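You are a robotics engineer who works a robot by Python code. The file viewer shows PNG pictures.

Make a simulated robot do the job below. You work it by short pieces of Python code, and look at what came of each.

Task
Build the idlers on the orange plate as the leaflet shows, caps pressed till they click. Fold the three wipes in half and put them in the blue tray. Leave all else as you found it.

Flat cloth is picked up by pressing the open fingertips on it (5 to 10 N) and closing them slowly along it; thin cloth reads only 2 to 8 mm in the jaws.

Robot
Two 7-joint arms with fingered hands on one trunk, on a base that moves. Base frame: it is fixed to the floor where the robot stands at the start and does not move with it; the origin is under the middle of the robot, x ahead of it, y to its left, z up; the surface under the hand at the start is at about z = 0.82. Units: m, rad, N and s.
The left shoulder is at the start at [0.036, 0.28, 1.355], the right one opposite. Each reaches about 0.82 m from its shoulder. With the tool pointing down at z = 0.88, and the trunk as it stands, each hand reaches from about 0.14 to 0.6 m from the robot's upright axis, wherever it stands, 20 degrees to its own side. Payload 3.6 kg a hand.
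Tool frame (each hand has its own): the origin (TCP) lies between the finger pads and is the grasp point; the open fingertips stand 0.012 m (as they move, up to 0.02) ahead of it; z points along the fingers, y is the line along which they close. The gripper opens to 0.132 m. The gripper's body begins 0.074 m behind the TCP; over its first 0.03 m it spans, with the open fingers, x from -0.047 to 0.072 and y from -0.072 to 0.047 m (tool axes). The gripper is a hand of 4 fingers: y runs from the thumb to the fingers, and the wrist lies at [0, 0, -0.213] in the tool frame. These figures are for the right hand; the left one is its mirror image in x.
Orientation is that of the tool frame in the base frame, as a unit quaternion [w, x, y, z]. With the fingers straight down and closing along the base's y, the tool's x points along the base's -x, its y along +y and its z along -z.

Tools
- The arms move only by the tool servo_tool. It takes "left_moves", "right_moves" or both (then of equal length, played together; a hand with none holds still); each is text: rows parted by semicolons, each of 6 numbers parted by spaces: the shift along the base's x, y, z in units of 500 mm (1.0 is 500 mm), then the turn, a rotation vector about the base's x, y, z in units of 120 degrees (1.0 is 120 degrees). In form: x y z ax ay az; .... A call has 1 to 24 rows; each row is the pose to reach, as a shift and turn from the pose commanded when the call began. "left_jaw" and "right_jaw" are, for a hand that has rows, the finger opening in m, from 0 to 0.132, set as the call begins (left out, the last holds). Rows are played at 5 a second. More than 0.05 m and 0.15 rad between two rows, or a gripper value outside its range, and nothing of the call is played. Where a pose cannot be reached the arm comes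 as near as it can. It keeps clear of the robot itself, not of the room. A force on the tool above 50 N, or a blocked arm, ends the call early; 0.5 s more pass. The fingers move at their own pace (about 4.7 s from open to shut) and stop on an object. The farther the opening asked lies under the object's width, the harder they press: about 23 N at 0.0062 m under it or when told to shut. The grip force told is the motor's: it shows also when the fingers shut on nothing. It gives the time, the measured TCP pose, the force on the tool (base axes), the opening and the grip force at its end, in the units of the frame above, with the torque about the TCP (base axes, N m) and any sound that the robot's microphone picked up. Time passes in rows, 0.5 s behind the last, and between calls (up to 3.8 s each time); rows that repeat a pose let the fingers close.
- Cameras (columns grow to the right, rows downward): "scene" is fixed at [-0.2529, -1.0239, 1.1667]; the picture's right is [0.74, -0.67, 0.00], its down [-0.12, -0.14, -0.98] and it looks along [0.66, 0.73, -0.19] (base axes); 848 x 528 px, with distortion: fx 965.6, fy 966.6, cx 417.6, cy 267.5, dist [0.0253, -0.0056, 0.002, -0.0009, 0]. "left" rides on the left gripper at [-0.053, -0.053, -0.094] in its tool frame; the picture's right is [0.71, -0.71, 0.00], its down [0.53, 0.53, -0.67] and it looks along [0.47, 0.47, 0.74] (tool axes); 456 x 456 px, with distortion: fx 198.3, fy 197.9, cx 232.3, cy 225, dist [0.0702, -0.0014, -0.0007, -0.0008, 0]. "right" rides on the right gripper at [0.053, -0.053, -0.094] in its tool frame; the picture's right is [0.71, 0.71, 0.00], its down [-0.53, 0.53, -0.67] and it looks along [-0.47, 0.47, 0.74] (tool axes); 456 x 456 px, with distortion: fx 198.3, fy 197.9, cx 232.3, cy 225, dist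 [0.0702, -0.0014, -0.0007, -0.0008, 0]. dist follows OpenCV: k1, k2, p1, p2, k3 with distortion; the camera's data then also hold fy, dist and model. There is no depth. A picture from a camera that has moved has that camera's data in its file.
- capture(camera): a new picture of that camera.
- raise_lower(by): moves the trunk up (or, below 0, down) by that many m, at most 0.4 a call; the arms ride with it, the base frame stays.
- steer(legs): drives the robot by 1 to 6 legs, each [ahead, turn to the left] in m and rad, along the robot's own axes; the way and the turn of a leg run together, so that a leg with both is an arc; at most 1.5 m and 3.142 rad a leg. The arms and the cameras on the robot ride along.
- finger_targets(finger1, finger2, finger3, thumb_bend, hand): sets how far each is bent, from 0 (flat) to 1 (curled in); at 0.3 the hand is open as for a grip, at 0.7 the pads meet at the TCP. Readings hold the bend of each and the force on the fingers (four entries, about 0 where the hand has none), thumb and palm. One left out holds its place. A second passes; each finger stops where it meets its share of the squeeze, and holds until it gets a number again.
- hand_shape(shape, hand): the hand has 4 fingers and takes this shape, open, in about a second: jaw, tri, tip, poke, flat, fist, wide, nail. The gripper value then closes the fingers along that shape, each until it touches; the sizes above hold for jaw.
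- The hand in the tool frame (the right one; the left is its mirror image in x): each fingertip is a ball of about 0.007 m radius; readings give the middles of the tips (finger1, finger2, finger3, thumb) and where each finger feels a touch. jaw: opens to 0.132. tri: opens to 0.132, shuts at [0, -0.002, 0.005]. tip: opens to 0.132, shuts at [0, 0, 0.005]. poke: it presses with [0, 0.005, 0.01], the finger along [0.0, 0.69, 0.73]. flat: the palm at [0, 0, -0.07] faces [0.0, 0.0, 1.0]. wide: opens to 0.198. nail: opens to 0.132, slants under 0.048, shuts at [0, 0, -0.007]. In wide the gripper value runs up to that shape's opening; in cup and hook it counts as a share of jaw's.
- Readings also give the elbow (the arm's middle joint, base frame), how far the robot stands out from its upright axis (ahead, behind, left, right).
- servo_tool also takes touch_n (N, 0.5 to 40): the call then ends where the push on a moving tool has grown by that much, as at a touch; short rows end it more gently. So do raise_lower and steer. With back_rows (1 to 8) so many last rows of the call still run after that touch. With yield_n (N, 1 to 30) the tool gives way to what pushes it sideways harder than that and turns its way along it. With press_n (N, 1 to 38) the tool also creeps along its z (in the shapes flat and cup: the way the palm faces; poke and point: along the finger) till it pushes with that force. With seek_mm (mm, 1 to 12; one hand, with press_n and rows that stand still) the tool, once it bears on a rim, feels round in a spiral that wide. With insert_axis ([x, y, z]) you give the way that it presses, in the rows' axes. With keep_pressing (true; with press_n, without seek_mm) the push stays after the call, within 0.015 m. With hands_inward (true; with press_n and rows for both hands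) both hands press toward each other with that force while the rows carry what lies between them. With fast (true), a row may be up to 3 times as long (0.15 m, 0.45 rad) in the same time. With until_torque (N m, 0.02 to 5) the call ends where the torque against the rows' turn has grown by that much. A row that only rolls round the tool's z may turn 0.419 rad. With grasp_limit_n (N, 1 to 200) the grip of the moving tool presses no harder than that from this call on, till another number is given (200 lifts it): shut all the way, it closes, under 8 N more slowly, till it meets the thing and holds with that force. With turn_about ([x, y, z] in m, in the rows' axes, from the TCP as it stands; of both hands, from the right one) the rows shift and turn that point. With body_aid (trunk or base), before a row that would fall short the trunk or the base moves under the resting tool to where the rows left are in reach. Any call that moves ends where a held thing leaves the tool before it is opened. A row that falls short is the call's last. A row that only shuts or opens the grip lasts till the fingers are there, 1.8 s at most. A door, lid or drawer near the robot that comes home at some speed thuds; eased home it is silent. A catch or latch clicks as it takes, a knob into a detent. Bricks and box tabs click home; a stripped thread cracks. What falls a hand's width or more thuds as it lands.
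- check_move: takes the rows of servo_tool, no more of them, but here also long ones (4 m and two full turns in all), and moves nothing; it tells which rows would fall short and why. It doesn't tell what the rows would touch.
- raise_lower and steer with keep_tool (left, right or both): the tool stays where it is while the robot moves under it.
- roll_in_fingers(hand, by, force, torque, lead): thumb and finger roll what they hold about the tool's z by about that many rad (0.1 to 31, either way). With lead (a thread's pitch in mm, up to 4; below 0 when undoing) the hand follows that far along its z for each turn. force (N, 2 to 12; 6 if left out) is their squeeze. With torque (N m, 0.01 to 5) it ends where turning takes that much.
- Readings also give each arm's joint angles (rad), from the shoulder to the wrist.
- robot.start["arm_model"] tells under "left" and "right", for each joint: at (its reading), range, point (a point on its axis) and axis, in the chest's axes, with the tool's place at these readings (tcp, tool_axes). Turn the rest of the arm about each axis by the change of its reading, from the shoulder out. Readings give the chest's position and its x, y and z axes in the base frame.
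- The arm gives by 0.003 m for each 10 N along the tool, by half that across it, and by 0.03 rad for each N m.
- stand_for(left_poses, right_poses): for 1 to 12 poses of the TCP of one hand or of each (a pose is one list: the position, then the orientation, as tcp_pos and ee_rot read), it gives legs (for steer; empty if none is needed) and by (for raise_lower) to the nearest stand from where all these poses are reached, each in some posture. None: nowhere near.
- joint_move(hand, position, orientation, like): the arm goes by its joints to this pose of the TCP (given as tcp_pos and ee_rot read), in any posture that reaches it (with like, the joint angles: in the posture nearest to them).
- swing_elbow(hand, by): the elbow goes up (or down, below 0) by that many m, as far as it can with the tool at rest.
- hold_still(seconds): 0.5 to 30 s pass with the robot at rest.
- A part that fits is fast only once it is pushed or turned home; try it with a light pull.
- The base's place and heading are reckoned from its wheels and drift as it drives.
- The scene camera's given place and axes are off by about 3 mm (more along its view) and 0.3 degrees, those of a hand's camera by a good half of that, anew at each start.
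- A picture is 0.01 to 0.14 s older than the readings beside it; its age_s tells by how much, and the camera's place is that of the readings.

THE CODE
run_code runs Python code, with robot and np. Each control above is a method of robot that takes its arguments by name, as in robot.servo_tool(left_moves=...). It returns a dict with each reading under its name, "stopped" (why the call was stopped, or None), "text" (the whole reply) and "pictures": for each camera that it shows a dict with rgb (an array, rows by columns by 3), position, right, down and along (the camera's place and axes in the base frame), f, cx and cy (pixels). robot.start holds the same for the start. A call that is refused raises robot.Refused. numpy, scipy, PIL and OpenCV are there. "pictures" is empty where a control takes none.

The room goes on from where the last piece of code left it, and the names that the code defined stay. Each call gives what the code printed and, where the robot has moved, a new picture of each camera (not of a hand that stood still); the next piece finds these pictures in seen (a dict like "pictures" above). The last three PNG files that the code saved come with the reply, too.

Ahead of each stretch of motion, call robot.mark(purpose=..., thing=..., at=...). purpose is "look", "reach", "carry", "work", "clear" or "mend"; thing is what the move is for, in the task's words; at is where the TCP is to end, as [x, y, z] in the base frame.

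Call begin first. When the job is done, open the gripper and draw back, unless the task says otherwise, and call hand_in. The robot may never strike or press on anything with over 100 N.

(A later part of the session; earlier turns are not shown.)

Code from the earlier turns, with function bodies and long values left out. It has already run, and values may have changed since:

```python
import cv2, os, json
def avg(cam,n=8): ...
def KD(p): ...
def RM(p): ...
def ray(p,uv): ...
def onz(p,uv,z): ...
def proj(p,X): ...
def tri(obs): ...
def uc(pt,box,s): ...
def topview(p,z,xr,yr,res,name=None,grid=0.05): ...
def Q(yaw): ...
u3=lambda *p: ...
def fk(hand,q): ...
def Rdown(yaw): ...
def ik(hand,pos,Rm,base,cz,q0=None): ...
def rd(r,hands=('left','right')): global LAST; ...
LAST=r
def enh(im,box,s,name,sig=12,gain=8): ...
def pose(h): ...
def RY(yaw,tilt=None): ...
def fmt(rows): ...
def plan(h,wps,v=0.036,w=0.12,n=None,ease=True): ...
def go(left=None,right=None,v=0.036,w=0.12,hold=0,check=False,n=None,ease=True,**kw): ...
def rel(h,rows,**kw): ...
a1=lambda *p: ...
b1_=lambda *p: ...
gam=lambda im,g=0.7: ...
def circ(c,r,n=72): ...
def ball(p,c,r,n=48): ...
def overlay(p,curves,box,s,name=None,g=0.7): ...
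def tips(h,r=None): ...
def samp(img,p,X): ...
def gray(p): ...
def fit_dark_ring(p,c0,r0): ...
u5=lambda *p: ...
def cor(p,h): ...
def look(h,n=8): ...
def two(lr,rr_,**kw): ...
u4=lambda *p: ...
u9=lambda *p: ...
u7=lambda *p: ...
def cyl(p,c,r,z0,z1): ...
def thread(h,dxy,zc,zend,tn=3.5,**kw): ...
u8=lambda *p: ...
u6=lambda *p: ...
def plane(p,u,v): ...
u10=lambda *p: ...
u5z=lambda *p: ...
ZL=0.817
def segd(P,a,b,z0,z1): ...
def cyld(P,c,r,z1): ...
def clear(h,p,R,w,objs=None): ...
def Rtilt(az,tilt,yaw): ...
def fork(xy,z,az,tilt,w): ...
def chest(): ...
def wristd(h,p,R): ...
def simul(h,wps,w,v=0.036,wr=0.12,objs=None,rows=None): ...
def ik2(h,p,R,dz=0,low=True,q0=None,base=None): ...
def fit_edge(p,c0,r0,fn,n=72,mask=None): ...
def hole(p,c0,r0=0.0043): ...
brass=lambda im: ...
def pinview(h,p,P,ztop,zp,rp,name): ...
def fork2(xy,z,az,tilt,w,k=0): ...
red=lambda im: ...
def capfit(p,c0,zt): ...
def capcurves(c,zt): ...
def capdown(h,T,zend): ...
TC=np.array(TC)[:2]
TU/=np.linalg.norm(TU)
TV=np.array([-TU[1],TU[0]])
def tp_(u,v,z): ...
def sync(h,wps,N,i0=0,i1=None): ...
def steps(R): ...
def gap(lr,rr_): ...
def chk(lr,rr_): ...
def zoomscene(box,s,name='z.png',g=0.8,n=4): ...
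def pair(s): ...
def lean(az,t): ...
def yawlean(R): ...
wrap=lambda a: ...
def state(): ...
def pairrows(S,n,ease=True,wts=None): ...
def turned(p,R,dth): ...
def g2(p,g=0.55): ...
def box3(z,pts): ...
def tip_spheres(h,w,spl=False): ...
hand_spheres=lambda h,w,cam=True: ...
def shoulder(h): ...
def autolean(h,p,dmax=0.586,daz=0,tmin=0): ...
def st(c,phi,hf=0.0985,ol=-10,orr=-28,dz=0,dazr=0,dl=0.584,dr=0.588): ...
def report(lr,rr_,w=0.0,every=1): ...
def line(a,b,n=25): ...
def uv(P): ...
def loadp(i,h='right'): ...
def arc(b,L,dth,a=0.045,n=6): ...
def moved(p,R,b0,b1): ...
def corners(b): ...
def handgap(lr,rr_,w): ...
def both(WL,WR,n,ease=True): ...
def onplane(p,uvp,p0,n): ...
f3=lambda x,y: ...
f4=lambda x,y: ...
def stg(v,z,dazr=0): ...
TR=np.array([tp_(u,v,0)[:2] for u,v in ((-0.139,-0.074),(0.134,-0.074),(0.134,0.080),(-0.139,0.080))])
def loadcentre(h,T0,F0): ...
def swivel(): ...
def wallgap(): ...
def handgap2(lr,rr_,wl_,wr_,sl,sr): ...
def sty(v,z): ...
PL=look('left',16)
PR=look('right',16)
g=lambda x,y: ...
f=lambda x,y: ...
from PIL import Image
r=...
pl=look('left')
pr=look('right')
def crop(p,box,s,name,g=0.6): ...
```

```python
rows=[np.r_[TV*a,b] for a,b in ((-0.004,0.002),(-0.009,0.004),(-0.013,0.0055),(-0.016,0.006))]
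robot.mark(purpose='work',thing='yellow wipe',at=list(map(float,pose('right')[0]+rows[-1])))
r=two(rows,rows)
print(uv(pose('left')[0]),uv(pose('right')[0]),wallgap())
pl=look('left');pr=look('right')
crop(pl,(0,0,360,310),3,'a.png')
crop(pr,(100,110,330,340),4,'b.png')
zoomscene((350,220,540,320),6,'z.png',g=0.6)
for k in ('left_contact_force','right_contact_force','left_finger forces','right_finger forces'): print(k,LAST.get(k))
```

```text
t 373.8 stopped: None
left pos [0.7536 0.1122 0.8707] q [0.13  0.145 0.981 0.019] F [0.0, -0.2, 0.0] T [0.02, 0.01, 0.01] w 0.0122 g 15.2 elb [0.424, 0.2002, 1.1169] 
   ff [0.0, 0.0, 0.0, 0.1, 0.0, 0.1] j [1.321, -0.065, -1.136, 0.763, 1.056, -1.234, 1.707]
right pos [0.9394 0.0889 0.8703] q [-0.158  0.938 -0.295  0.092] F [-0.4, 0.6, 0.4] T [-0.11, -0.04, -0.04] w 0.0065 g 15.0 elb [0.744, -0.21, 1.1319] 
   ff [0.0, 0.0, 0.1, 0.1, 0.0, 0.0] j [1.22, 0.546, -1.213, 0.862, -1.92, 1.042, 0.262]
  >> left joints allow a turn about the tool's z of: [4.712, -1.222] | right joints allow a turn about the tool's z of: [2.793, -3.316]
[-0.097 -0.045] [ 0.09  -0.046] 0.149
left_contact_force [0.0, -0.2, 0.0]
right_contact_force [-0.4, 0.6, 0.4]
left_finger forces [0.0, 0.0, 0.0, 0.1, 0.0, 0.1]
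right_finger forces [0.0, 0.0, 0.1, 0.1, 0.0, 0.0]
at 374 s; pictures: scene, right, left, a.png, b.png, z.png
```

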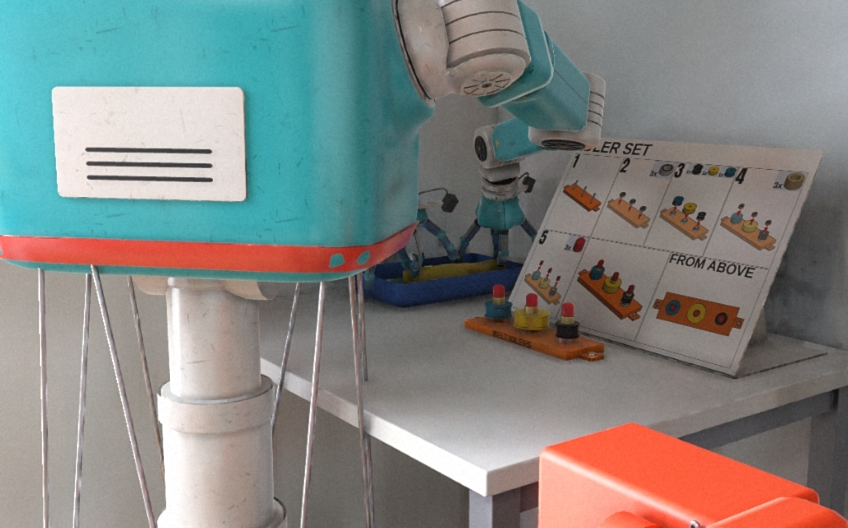

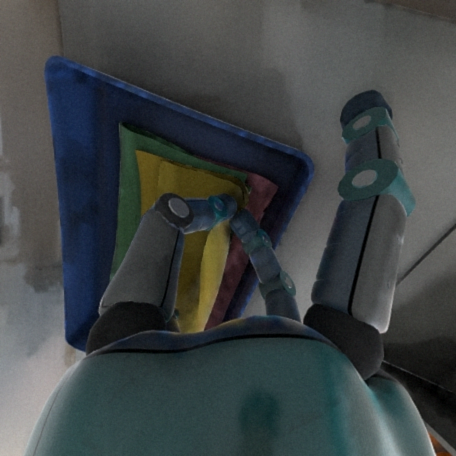

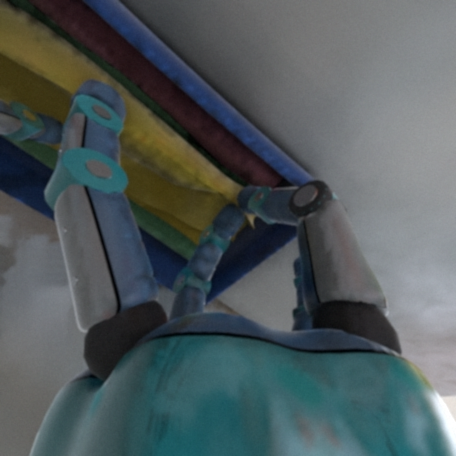

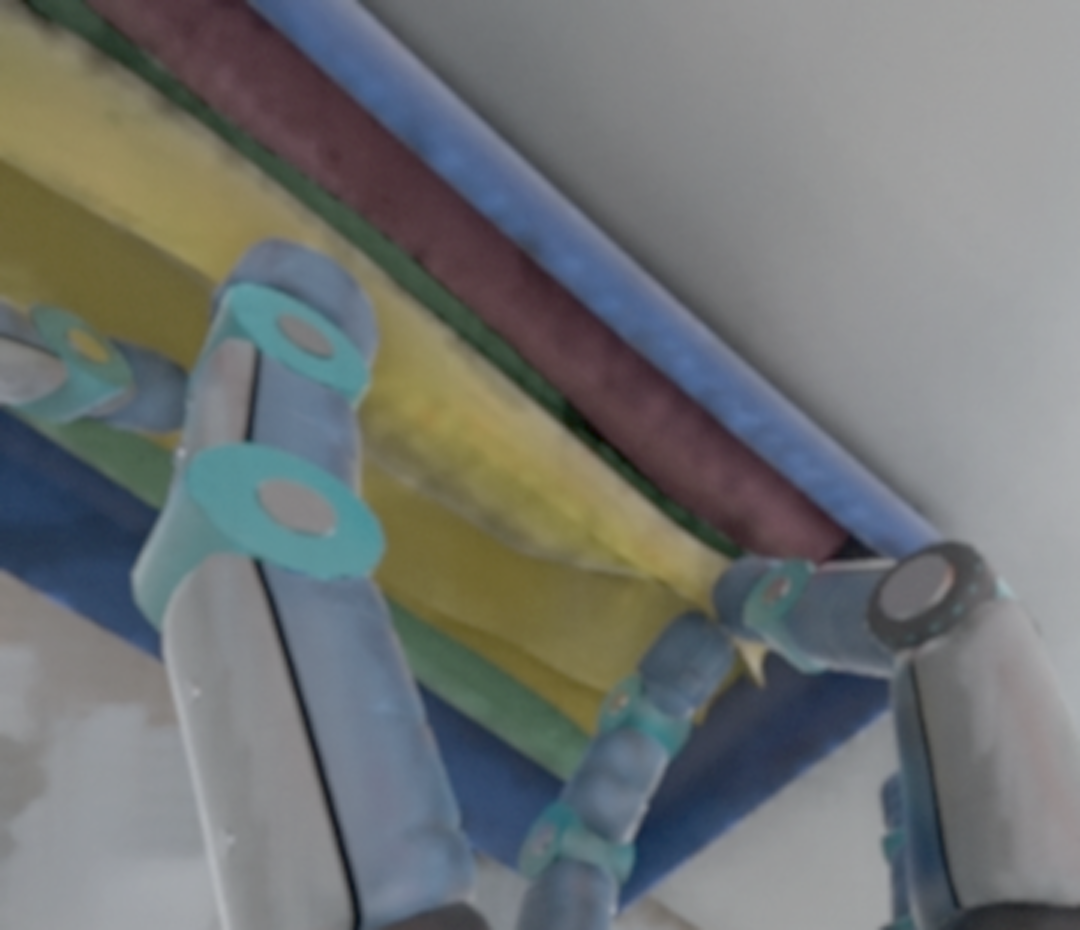

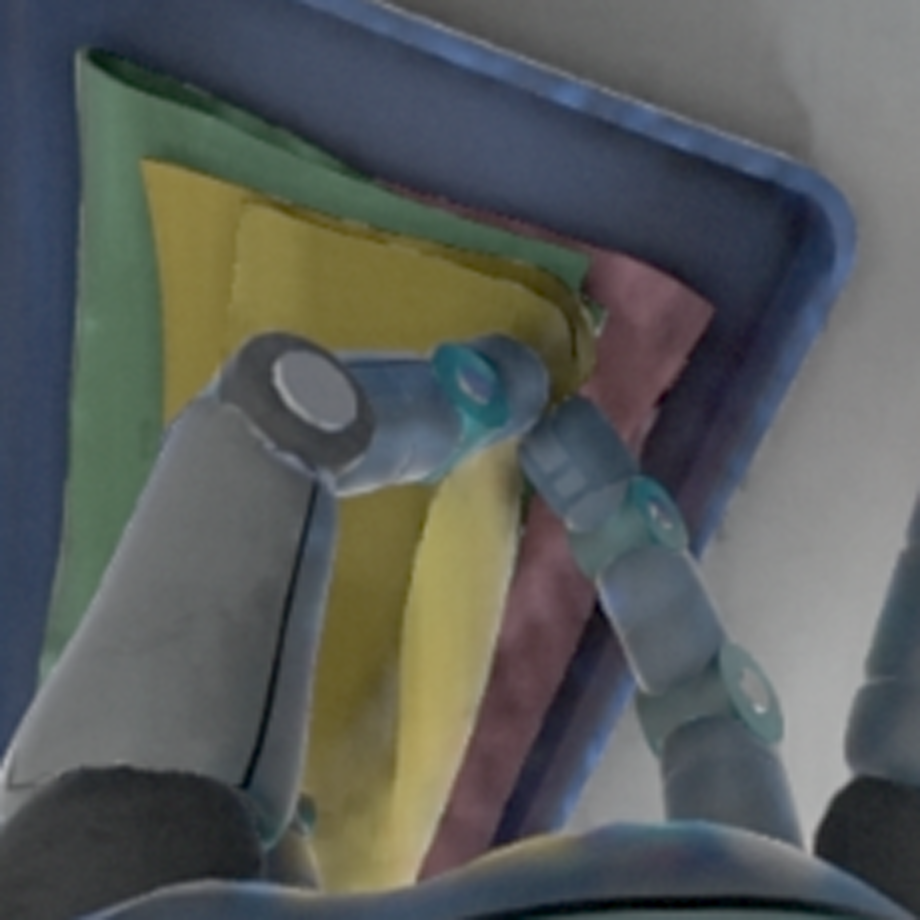

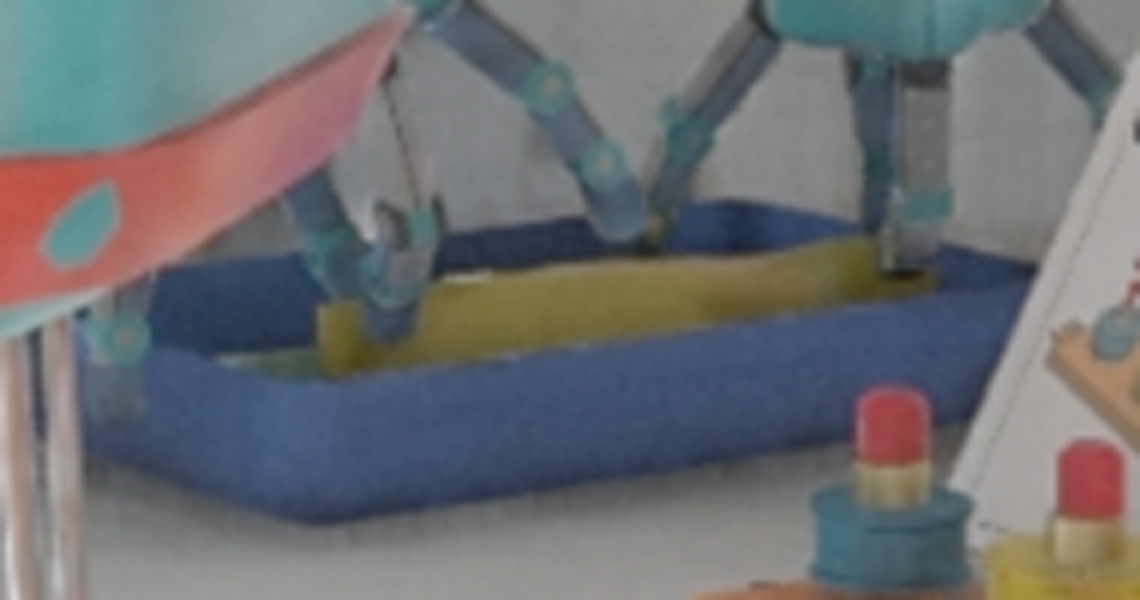

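```python
rows=[np.r_[TV*a,b] for a,b in ((0,-0.002),(0,-0.002),(-0.001,0.001),(-0.003,0.007),(-0.004,0.016))]
robot.mark(purpose='clear',thing='yellow wipe',at=list(map(float,pose('right')[0]+rows[-1])))
r=two(rows,rows,left_jaw=0.028,right_jaw=0.026)
print(uv(pose('left')[0]),uv(pose('right')[0]),wallgap())
pl=look('left');pr=look('right')
crop(pl,(0,0,360,310),3,'a.png')
crop(pr,(100,110,330,340),4,'b.png')
zoomscene((350,220,540,320),6,'z.png',g=0.6)
```

```text
t 375.3 stopped: None
left pos [0.7528 0.1079 0.8867] q [0.13  0.145 0.981 0.019] F [0.0, -0.4, 0.0] T [0.06, 0.01, 0.02] w 0.0288 g 0.0 elb [0.4261, 0.2051, 1.126] 
   ff [0.0, 0.0, 0.1, 0.0, 0.0, 0.1] j [1.349, -0.044, -1.155, 0.81, 1.089, -1.255, 1.742]
right pos [0.9385 0.0846 0.8874] q [-0.159  0.938 -0.295  0.091] F [-0.7, 0.4, 0.1] T [-0.08, -0.09, -0.05] w 0.0292 g 0.0 elb [0.7489, -0.22, 1.1421] 
   ff [0.0, 0.0, 0.0, 0.0, 0.0, 0.0] j [1.232, 0.588, -1.21, 0.93, -1.916, 1.073, 0.288]
  >> left joints allow a turn about the tool's z of: [4.712, -1.222] | right joints allow a turn about the tool's z of: [2.793, -3.316]
[-0.097 -0.049] [ 0.09 -0.05] 0.144
at 375 s; pictures: scene, right, left, a.png, b.png, z.png
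```

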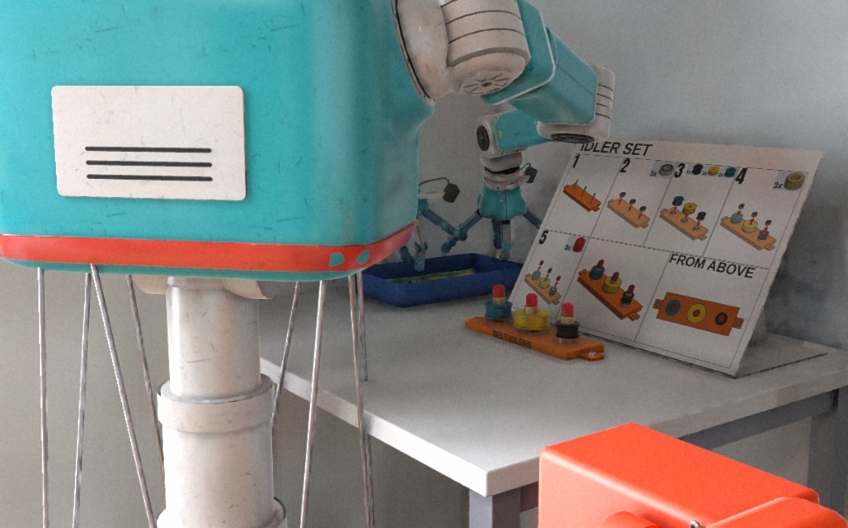

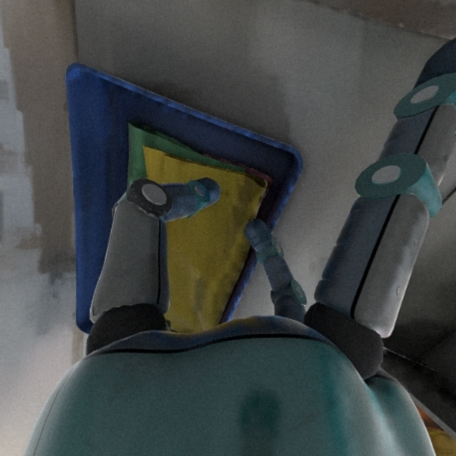

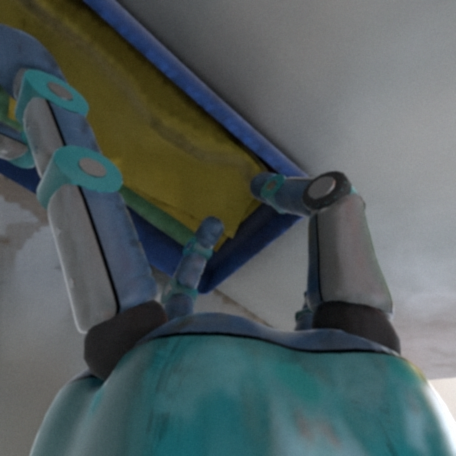

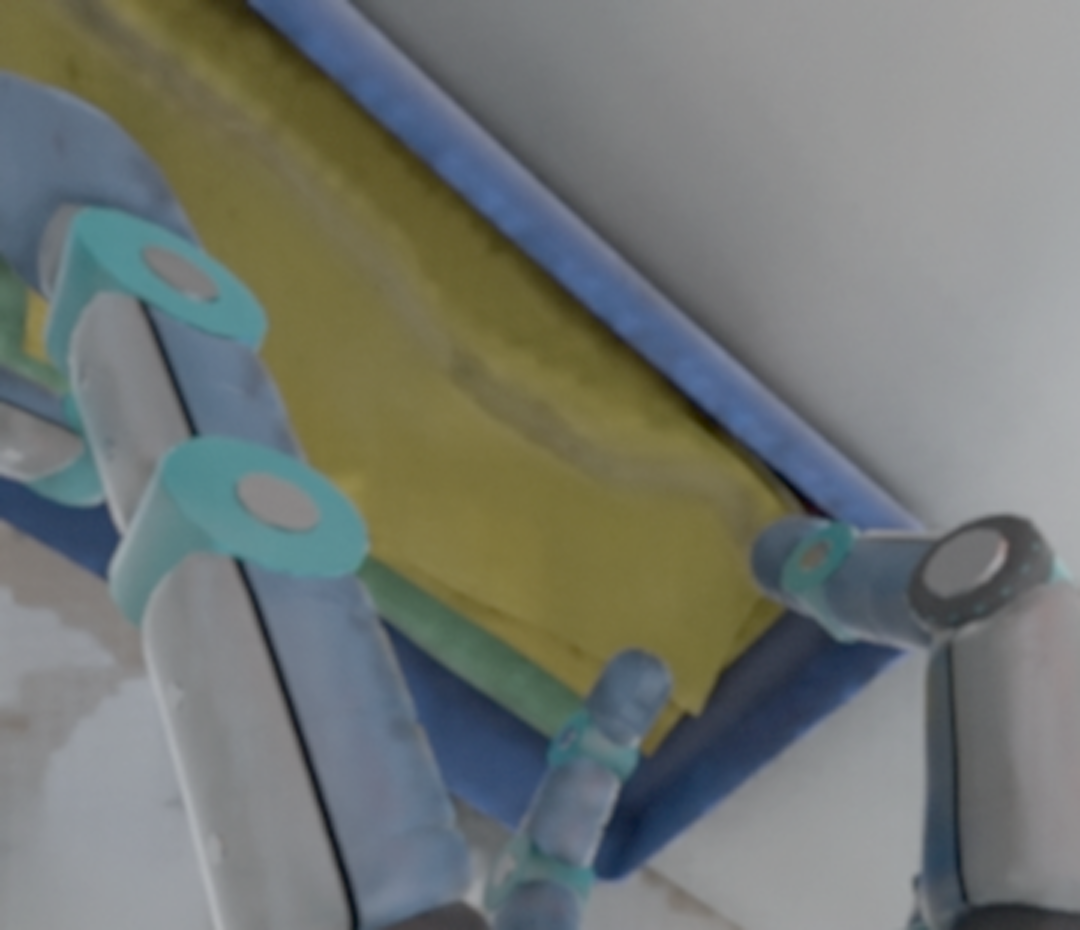

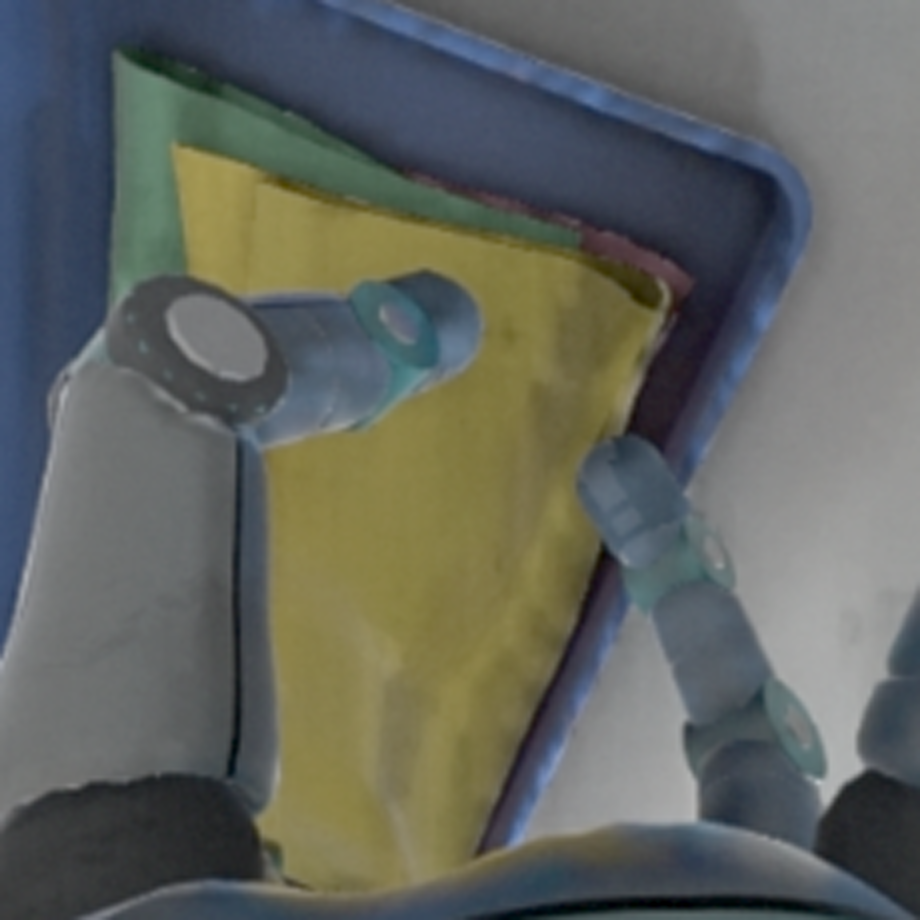

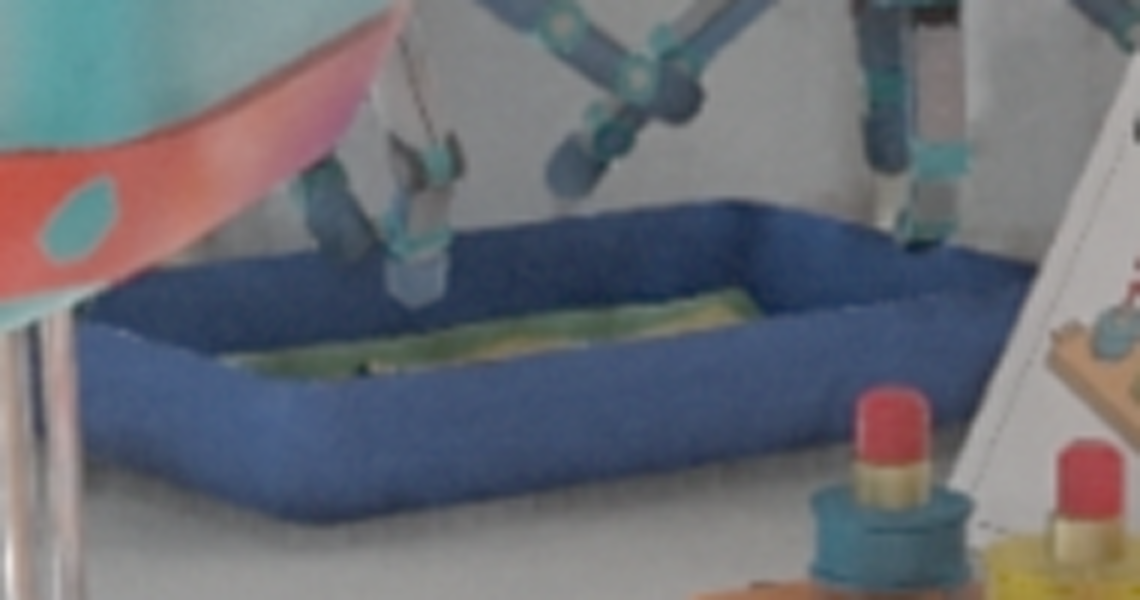

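```python
for nm,p in (('l',pl),('r',pr)):
    q=dict(p); q['rgb']=gam(p['rgb'],0.6)
    topview(q,0.836,(0.70,1.02),(0.04,0.26),0.0004,f'top_{nm}.png',grid=0.02)
# corners in the right picture (crop b: box 100,110 scale 4) and in the left one (crop a: scale 3)
for nm,p,pts in (('r',pr,[(100+172/4,110+143/4),(100+260/4,110+181/4),(100+668/4,110+295/4)]),('l',pl,[(650/3,755/3),(700/3,714/3),(790/3,520/3)])):
    for a in pts:
        try: print(nm,a,uv(onz(p,a,0.836)))
        except Exception as e: print(e)
SPL=True
WL=[(0.738,0.110,0.920,-17,-15,0),(0.695,0.118,0.95,-25,-6,0),(0.660,0.112,0.96,-40,0,0),(0.650,0.075,0.965,-60,0,0)]
WR=[(0.936,0.092,0.920,145,-18,-15),(0.885,0.090,0.955,135,-7,-7),(0.818,0.055,0.97,120,0,0),(0.765,-0.065,0.975,105,0,0)]
print(yawlean(pose('left')[1]),yawlean(pose('right')[1]))
lr,rr_=both(WL,WR,15); chk(lr,rr_)
```

```text
r (143.0, 145.75) [0.097 0.041]
r (165.0, 155.25) [0.097 0.022]
r (267.0, 183.75) [ 0.106 -0.065]
l (216.66666666666666, 251.66666666666666) [-0.121  0.036]
l (233.33333333333334, 238.0) [-0.123  0.007]
l (263.3333333333333, 173.33333333333334) [-0.102 -0.061]
(np.float64(-16.815835409007548), [np.float64(-15.09388873144859), np.float64(0.024444951624018874)]) (np.float64(-214.91661221463414), [np.float64(-15.497880044325163), np.float64(-14.330116780814247)])
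(np.float64(0.017), np.float64(0.095)) (np.float64(0.026), np.float64(0.115)) every row is in reach
at 375 s; pictures: scene, top_l.png, top_r.png
```

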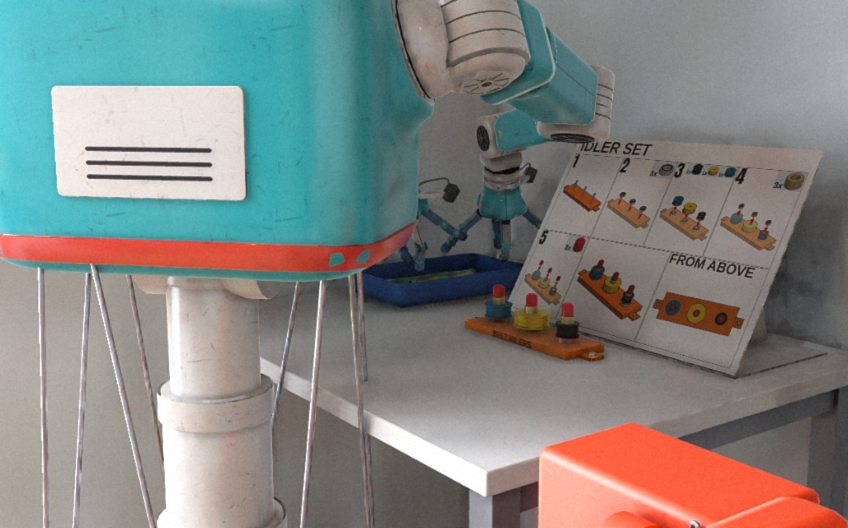

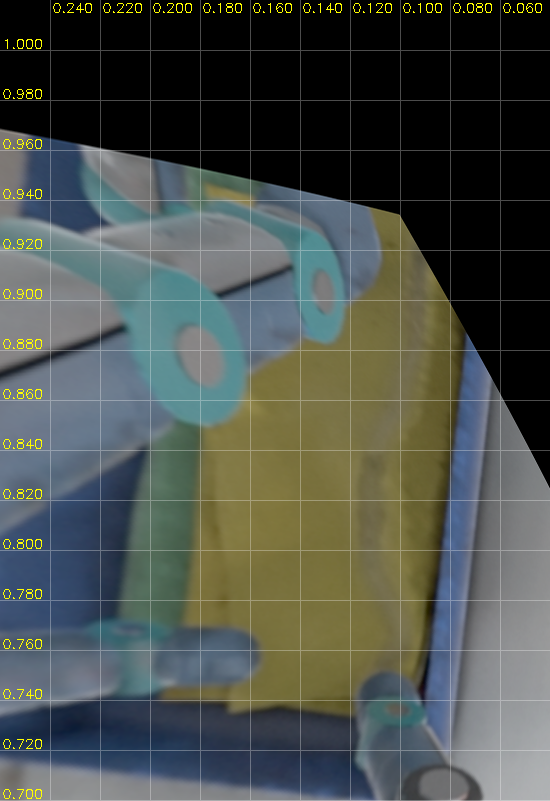

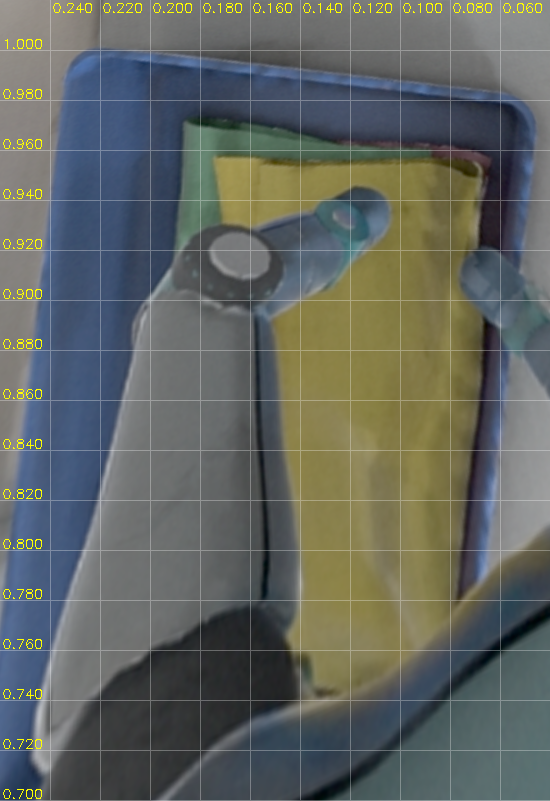

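```python
pl=look('left',24);pr=look('right',24)
def crop2(p,box,s,name,lo=1,hi=99.5):
    x0,y0,x1,y1=box; a=p['rgb'][y0:y1,x0:x1].astype(float)
    l,h=np.percentile(a,lo),np.percentile(a,hi); a=np.clip((a-l)/(h-l),0,1)**0.9*255
    Image.fromarray(cv2.resize(a.astype(np.uint8),None,fx=s,fy=s,interpolation=cv2.INTER_CUBIC)).save(name)
crop2(pl,(110,120,290,280),6,'a.png',hi=93)
crop2(pr,(130,130,290,340),5,'b.png',hi=97)
print(pl['position'],pr['position'])
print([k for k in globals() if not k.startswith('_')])
```

```text
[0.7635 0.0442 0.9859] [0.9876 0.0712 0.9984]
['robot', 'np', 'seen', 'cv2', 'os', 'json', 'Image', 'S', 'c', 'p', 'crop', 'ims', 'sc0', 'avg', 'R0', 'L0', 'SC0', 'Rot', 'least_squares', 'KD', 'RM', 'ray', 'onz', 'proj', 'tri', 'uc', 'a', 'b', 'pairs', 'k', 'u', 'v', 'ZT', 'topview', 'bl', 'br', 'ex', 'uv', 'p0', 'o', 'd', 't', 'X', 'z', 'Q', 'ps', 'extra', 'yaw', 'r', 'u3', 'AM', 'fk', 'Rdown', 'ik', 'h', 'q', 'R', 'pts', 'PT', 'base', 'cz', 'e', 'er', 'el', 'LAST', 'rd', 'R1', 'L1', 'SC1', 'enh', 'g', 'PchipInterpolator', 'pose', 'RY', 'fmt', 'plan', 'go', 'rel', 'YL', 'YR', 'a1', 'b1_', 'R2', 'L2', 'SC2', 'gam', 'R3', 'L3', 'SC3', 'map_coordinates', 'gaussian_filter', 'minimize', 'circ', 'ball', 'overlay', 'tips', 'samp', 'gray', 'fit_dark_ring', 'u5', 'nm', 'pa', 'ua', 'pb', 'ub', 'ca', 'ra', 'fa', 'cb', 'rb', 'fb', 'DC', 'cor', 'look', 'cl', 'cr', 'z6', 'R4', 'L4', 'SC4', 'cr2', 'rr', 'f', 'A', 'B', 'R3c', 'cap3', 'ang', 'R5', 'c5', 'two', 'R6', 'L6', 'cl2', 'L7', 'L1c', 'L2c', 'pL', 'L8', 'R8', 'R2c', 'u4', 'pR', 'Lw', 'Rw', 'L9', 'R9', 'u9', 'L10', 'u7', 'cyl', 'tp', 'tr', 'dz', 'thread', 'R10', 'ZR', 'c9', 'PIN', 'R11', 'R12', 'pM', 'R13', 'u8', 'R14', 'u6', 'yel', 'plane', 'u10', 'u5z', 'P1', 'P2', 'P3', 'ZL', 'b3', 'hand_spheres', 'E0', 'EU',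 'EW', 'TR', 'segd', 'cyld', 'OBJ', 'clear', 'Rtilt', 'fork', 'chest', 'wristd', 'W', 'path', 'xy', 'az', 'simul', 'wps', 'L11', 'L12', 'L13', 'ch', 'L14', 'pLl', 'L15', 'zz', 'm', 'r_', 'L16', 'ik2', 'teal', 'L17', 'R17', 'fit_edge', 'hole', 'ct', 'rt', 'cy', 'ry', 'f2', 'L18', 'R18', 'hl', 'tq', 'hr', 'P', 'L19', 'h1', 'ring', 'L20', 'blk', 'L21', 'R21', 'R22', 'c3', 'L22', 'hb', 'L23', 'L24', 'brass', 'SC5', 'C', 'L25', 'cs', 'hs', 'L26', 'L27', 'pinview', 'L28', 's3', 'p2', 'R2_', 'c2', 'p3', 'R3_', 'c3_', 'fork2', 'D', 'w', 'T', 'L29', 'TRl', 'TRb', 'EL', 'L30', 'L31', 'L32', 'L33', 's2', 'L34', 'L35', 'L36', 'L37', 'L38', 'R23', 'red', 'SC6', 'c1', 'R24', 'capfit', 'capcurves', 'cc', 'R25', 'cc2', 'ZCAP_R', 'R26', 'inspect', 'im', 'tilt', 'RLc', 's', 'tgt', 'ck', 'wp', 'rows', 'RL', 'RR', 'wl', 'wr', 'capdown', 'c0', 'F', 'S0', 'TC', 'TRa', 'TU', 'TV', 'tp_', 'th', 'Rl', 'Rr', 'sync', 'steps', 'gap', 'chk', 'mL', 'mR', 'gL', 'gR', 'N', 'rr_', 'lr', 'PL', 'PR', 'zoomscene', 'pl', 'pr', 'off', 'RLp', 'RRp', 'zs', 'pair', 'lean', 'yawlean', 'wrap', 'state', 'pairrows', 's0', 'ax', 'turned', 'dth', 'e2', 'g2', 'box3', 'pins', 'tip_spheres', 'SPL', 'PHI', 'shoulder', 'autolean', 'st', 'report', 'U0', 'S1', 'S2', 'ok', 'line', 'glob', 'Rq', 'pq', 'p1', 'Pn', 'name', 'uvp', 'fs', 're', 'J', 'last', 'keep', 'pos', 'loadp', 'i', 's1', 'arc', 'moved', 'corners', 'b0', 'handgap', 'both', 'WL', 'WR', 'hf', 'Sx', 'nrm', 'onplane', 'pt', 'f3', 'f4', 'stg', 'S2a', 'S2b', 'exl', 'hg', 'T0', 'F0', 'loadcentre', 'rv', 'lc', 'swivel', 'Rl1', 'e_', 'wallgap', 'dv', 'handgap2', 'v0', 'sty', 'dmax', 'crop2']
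at 375 s; pictures: a.png, b.png
```

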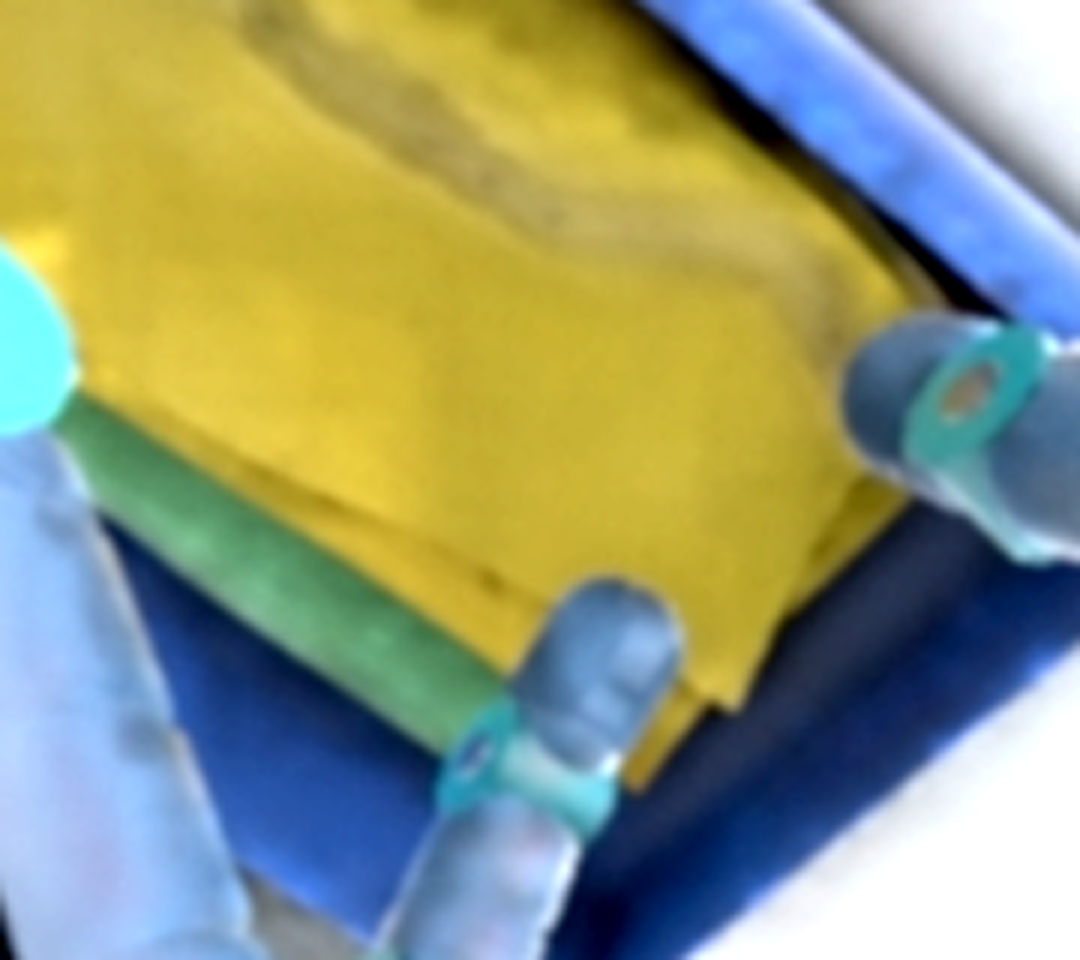

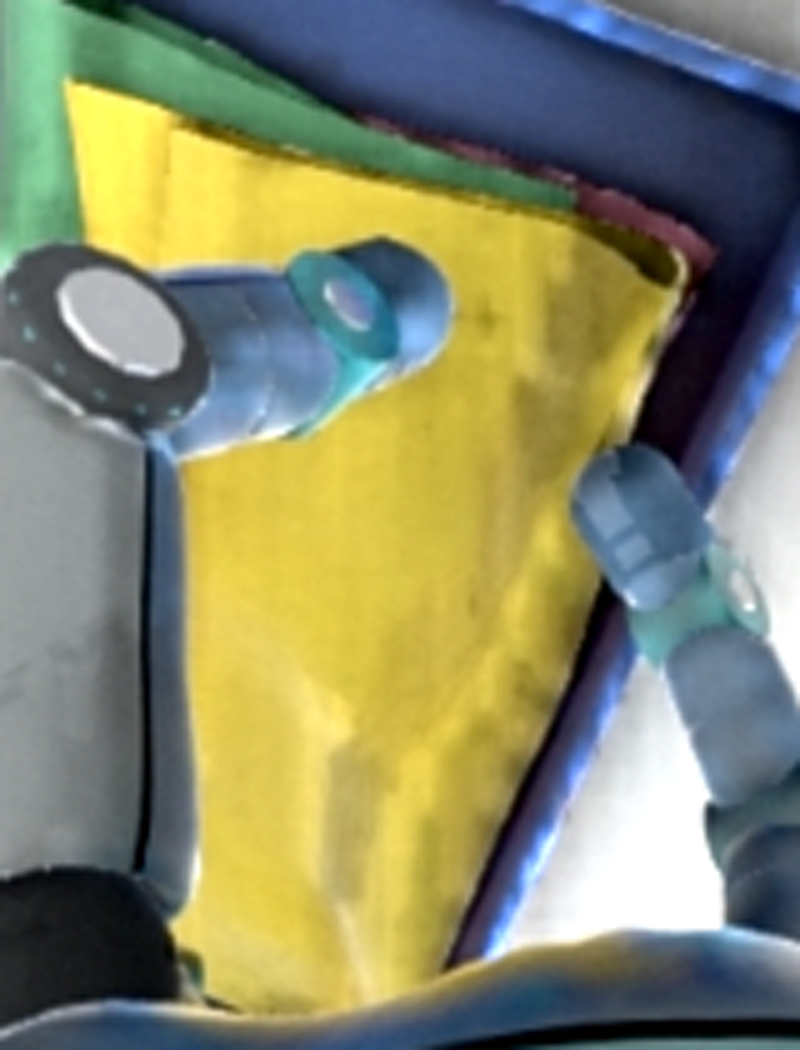

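```python
print(LAST['left_fingertips'],LAST['left_bend'],LAST['right_fingertips'])
print(TR,ZL)
print(wristd('left',*pose('left')))
```

```text
[[-0.0949, -0.0011, -0.0072], [0.0005, 0.0212, 0.0045], [0.095, -0.0005, -0.008], [0.0008, -0.0214, 0.0051]] [0.07, 0.62, 0.06, 0.61] [[0.096, 0.0001, -0.0088], [0.0007, 0.0197, 0.0048], [-0.097, 0.0001, -0.0086], [0.0001, -0.0205, 0.0049]]
[[0.7086 0.0885]
 [0.9796 0.0555]
 [0.9982 0.2083]
 [0.7272 0.2413]] 0.817
(np.float64(0.579), np.float64(0.214))
at 375 s; pictures: none, as the robot has not moved
```

```python
SPL=True
print(shoulder('left'))
H=tip_spheres('left',0.029,True)
def tipidx(k): return np.where(H[:,4]==k)[0][-1]
res=[]
for k in (1,3):
  for u_ in (-0.100,-0.09):
    for yaw in range(-60,21,5):
        for lx in range(-24,-3,2):
            for ly in range(-16,13,2):
                R=Rtilt(np.degrees(np.arctan2(ly,lx)),np.hypot(lx,ly),yaw)
                w=dict(tray=9,tab=9,oth=9,d=0,eb=0)
                for v_ in (-0.008,0.016):
                    tip=tp_(u_,v_,0.841); p=tip-R.apply(H[tipidx(k),:3])
                    P=p+R.apply(H[:,:3]); rad=H[:,3]
                    d,eb=wristd('left',p,R); w['d']=max(w['d'],d); w['eb']=max(w['eb'],eb)
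                    if d>0.594: break
                    w['tray']=min(w['tray'],(np.min([segd(P,TR[i],TR[(i+1)%4],0,0.856) for i in range(4)],0)-rad).min())
                    w['tab']=min(w['tab'],(P[:,2]-rad-0.82).min())
                    U=(P[:,:2]-TC)@TU; V=(P[:,:2]-TC)@TV; m=(H[:,4]!=k)&(abs(U)<0.135)&(abs(V)<0.078)
                    w['oth']=min(w['oth'],(P[m,2]-rad[m]-0.834).min())
                else:
                    res.append((min(w['tray'],w['tab']),k,u_,yaw,lx,ly,*[round(float(x),3) for x in w.values()]))
res.sort(key=lambda x:-x[0])
for k in (1,3):
    for x in [x for x in res if x[1]==k][:8]: print(np.round(x,3))
print()
for x in [x for x in res if x[8]>0.004][:10]: print(np.round(x,3))
```

```text
[0.1308 0.1293 1.2097]
[  0.011   1.     -0.1    20.    -18.     12.      0.012   0.011   0.013   0.593   0.228]
[  0.009   1.     -0.1    20.    -18.     10.      0.013   0.009   0.011   0.592   0.226]
[  0.008   1.     -0.1    15.    -18.     12.      0.013   0.008   0.012   0.592   0.231]
[  0.008   1.     -0.1    20.    -20.     12.      0.011   0.008   0.013   0.587   0.242]
[  0.007   1.     -0.1    20.    -18.      8.      0.012   0.007   0.01    0.592   0.224]
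[  0.006   1.     -0.1    15.    -18.     10.      0.012   0.006   0.011   0.591   0.229]
[  0.006   1.     -0.1    20.    -20.     10.      0.011   0.006   0.012   0.586   0.241]
[  0.005   1.     -0.1    20.    -18.      6.      0.011   0.005   0.009   0.591   0.222]
[  0.014   3.     -0.1   -30.    -18.    -14.      0.014   0.014   0.015   0.593   0.198]
[  0.014   3.     -0.1   -30.    -18.    -12.      0.015   0.014   0.014   0.593   0.203]
[  0.014   3.     -0.1   -25.    -20.    -16.      0.015   0.014   0.017   0.585   0.214]
[  0.014   3.     -0.1   -25.    -18.    -16.      0.016   0.014   0.016   0.592   0.198]
[  0.014   3.     -0.1   -25.    -18.    -14.      0.015   0.014   0.015   0.591   0.203]
[  0.014   3.     -0.1   -20.    -18.    -16.      0.015   0.014   0.015   0.59    0.203]
[  0.014   3.     -0.09  -35.    -24.    -16.      0.016   0.014   0.019   0.585   0.213]
[  0.014   3.     -0.09  -35.    -24.    -14.      0.015   0.014   0.018   0.585   0.217]

[  0.014   3.     -0.1   -30.    -18.    -14.      0.014   0.014   0.015   0.593   0.198]
[  0.014   3.     -0.1   -30.    -18.    -12.      0.015   0.014   0.014   0.593   0.203]
[  0.014   3.     -0.1   -25.    -20.    -16.      0.015   0.014   0.017   0.585   0.214]
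[  0.014   3.     -0.1   -25.    -18.    -16.      0.016   0.014   0.016   0.592   0.198]
[  0.014   3.     -0.1   -25.    -18.    -14.      0.015   0.014   0.015   0.591   0.203]
[  0.014   3.     -0.1   -20.    -18.    -16.      0.015   0.014   0.015   0.59    0.203]
[  0.014   3.     -0.09  -35.    -24.    -16.      0.016   0.014   0.019   0.585   0.213]
[  0.014   3.     -0.09  -35.    -24.    -14.      0.015   0.014   0.018   0.585   0.217]
[  0.014   3.     -0.09  -35.    -22.    -16.      0.016   0.014   0.019   0.592   0.198]
[  0.014   3.     -0.09  -35.    -22.    -14.      0.015   0.014   0.017   0.591   0.203]
at 375 s; pictures: none, as the robot has not moved
```

```python
RS=Rtilt(np.degrees(np.arctan2(-14,-19)),np.hypot(19,14),-25)
TH=np.array(LAST['left_fingertips'][3])
def at_tip(u,v,z): return tp_(u,v,z)-RS.apply(TH)
p0,r0=pose('left'); print(uv(p0+r0.apply(TH)),(p0+r0.apply(TH)).round(3))
wps=[(at_tip(-0.101,-0.022,0.872),RS),(at_tip(-0.100,-0.009,0.849),RS)]
print([w[0].round(3) for w in wps])
rows=plan('left',wps,0.02,0.09); zr=[np.zeros(6)]*len(rows)
report(rows,zr,0.029); print(handgap(rows,zr,0.029))
end=[np.r_[at_tip(-0.100,v,0.838)-p0,rows[-1][3:]] for v in (-0.009,0.005,0.018)]
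report(end,zr[:3],0.029); print(handgap(end,zr[:3],0.029))
go(left=wps,v=0.02,w=0.09,check=True);
# wrists / forearms
print(p0+r0.apply([0,0,-0.213]),wps[-1][0]+RS.apply([0,0,-0.213]),pose('right')[0]+pose('right')[1].apply([0,0,-0.213]),LAST['right_elbow'])
```

```text
[-0.1  -0.07] [0.747 0.088 0.88 ]
[array([0.759, 0.152, 0.884]), array([0.762, 0.165, 0.861])]
0 [0.754 0.115 0.887] tray (19, 3) tab (47, 2) wall 145 [0.578, 0.214] | [0.938 0.085 0.887] tray (14, 1) tab (52, 1) leaf (54, 6) 0.566
1 [0.755 0.125 0.886] tray (23, 3) tab (48, 2) wall 139 [0.576, 0.214] | [0.938 0.085 0.887] tray (14, 1) tab (52, 1) leaf (54, 6) 0.566
2 [0.757 0.135 0.886] tray (25, 3) tab (50, 2) wall 132 [0.575, 0.214] | [0.938 0.085 0.887] tray (14, 1) tab (52, 1) leaf (54, 6) 0.566
3 [0.758 0.145 0.885] tray (30, 3) tab (50, 2) wall 124 [0.575, 0.215] | [0.938 0.085 0.887] tray (14, 1) tab (52, 1) leaf (54, 6) 0.566
4 [0.76  0.154 0.883] tray (31, 3) tab (48, 3) wall 115 [0.576, 0.217] | [0.938 0.085 0.887] tray (14, 1) tab (52, 1) leaf (54, 6) 0.566
5 [0.761 0.161 0.872] tray (25, 3) tab (37, 3) wall 109 [0.58, 0.214] | [0.938 0.085 0.887] tray (14, 1) tab (52, 1) leaf (54, 6) 0.566
6 [0.762 0.165 0.861] tray (20, 3) tab (26, 3) wall 104 [0.583, 0.209] | [0.938 0.085 0.887] tray (14, 1) tab (52, 1) leaf (54, 6) 0.566
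[30, 27, 24, 19, 14, 9, 9]
0 [0.762 0.165 0.85 ] tray (15, 3) tab (15, 3) wall 104 [0.586, 0.203] | [0.938 0.085 0.887] tray (14, 1) tab (52, 1) leaf (54, 6) 0.566
1 [0.764 0.179 0.85 ] tray (15, 3) tab (15, 3) wall 90 [0.588, 0.207] | [0.938 0.085 0.887] tray (14, 1) tab (52, 1) leaf (54, 6) 0.566
2 [0.765 0.192 0.85 ] tray (13, 1) tab (15, 3) wall 77 [0.589, 0.209] | [0.938 0.085 0.887] tray (14, 1) tab (52, 1) leaf (54, 6) 0.566
[12, 4, 5]
7 rows: every row is in reach
left fingertips at the last pose, as now bent (base frame): [[0.842, 0.122, 0.886], [0.771, 0.185, 0.865], [0.676, 0.206, 0.851], [0.756, 0.148, 0.85]]
[0.6973 0.108  1.0924] [0.6933 0.1146 1.0565] [0.8822 0.0325 1.0861] [0.7489, -0.22, 1.1421]
at 375 s; pictures: scene
```

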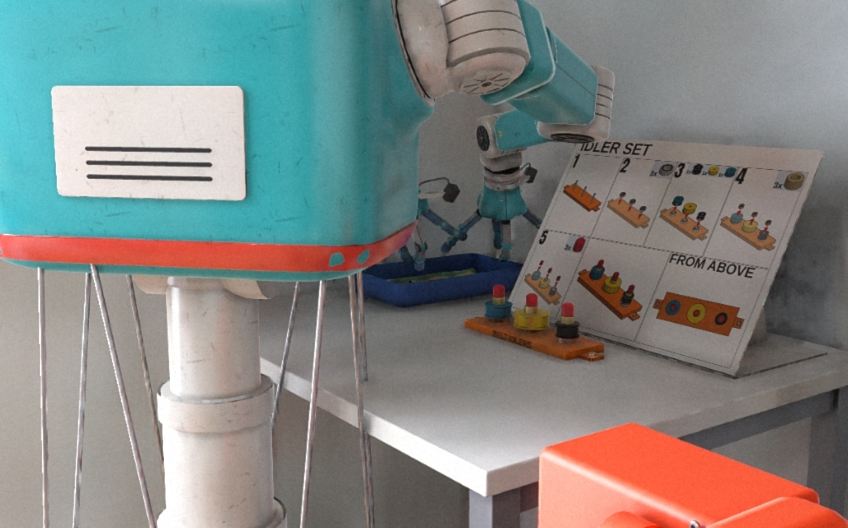

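```python
pR0,RR0=pose('right')
for tg in ((0.955,0.095,0.93),(0.965,0.10,0.935),(0.96,0.105,0.95),(0.97,0.095,0.92)):
    rrows=plan('right',[(tg,None)],n=len(rows))
    print(tg,handgap(rows,rrows,0.029),handgap(end,[rrows[-1]]*3,0.029),clear('right',np.array(tg),RR0,0.029,{}),wristd('right',np.array(tg),RR0))
```

```text
(0.955, 0.095, 0.93) [32, 33, 34, 34, 34, 39, 46] [53, 47, 45] {'leaf': (69, 6), 'tray': (59, 1), 'table': (95, 1), 'wall': (143, 2)} (np.float64(0.578), np.float64(-0.065))
(0.965, 0.1, 0.935) [33, 36, 39, 41, 43, 49, 58] [64, 59, 55] {'leaf': (70, 6), 'tray': (65, 1), 'table': (100, 1), 'wall': (137, 2)} (np.float64(0.588), np.float64(-0.078))
(0.96, 0.105, 0.95) [34, 37, 41, 44, 48, 56, 66] [73, 67, 64] {'leaf': (83, 6), 'tray': (81, 1), 'table': (115, 1), 'wall': (132, 2)} (np.float64(0.586), np.float64(-0.073))
(0.97, 0.095, 0.92) [33, 36, 38, 39, 40, 44, 50] [56, 51, 48] {'leaf': (59, 6), 'tray': (50, 1), 'table': (85, 1), 'wall': (141, 2)} (np.float64(0.591), np.float64(-0.086))
at 375 s; pictures: none, as the robot has not moved
```

```python
rrows=plan('right',[((0.950,0.095,0.932),None)],n=len(rows)); print(handgap(rows,rrows,0.029))
robot.mark(purpose='reach',thing='yellow wipe',at=list(map(float,wps[-1][0])))
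r=two(rows,rrows); print(wallgap())
pl2=look('left',16);pr2=look('right',16)
crop2(pl2,(90,110,330,320),4,'a.png',hi=93)
crop2(pr2,(100,120,330,350),4,'b.png',hi=97)
q=dict(pl2); q['rgb']=gam(pl2['rgb'],0.6); topview(q,0.836,(0.70,0.92),(0.04,0.26),0.0003,'top_l.png',grid=0.02);
```

```text
[32, 33, 33, 33, 32, 37, 44]
t 377.2 stopped: None
left pos [0.7615 0.1652 0.8608] q [0.136 0.211 0.956 0.153] F [-0.1, -0.3, 0.1] T [0.03, 0.0, 0.03] w 0.0288 g 0.1 elb [0.4231, 0.2058, 1.1201] 
   ff [0.1, 0.0, 0.1, 0.1, 0.0, 0.1] j [1.34, -0.04, -1.295, 0.766, 0.915, -1.194, 1.672]
right pos [0.9499 0.0952 0.9315] q [-0.159  0.938 -0.295  0.091] F [-0.6, 0.3, 0.3] T [-0.08, -0.07, -0.04] w 0.0292 g 0.1 elb [0.7502, -0.2061, 1.164] 
   ff [0.0, 0.1, 0.0, 0.0, 0.1, 0.1] j [1.311, 0.576, -1.185, 0.862, -1.869, 1.138, 0.23]
  >> left joints allow a turn about the tool's z of: [4.712, -1.396] | right joints allow a turn about the tool's z of: [2.793, -3.142]
0.143
at 377 s; pictures: scene, right, left, a.png, b.png, top_l.png
```

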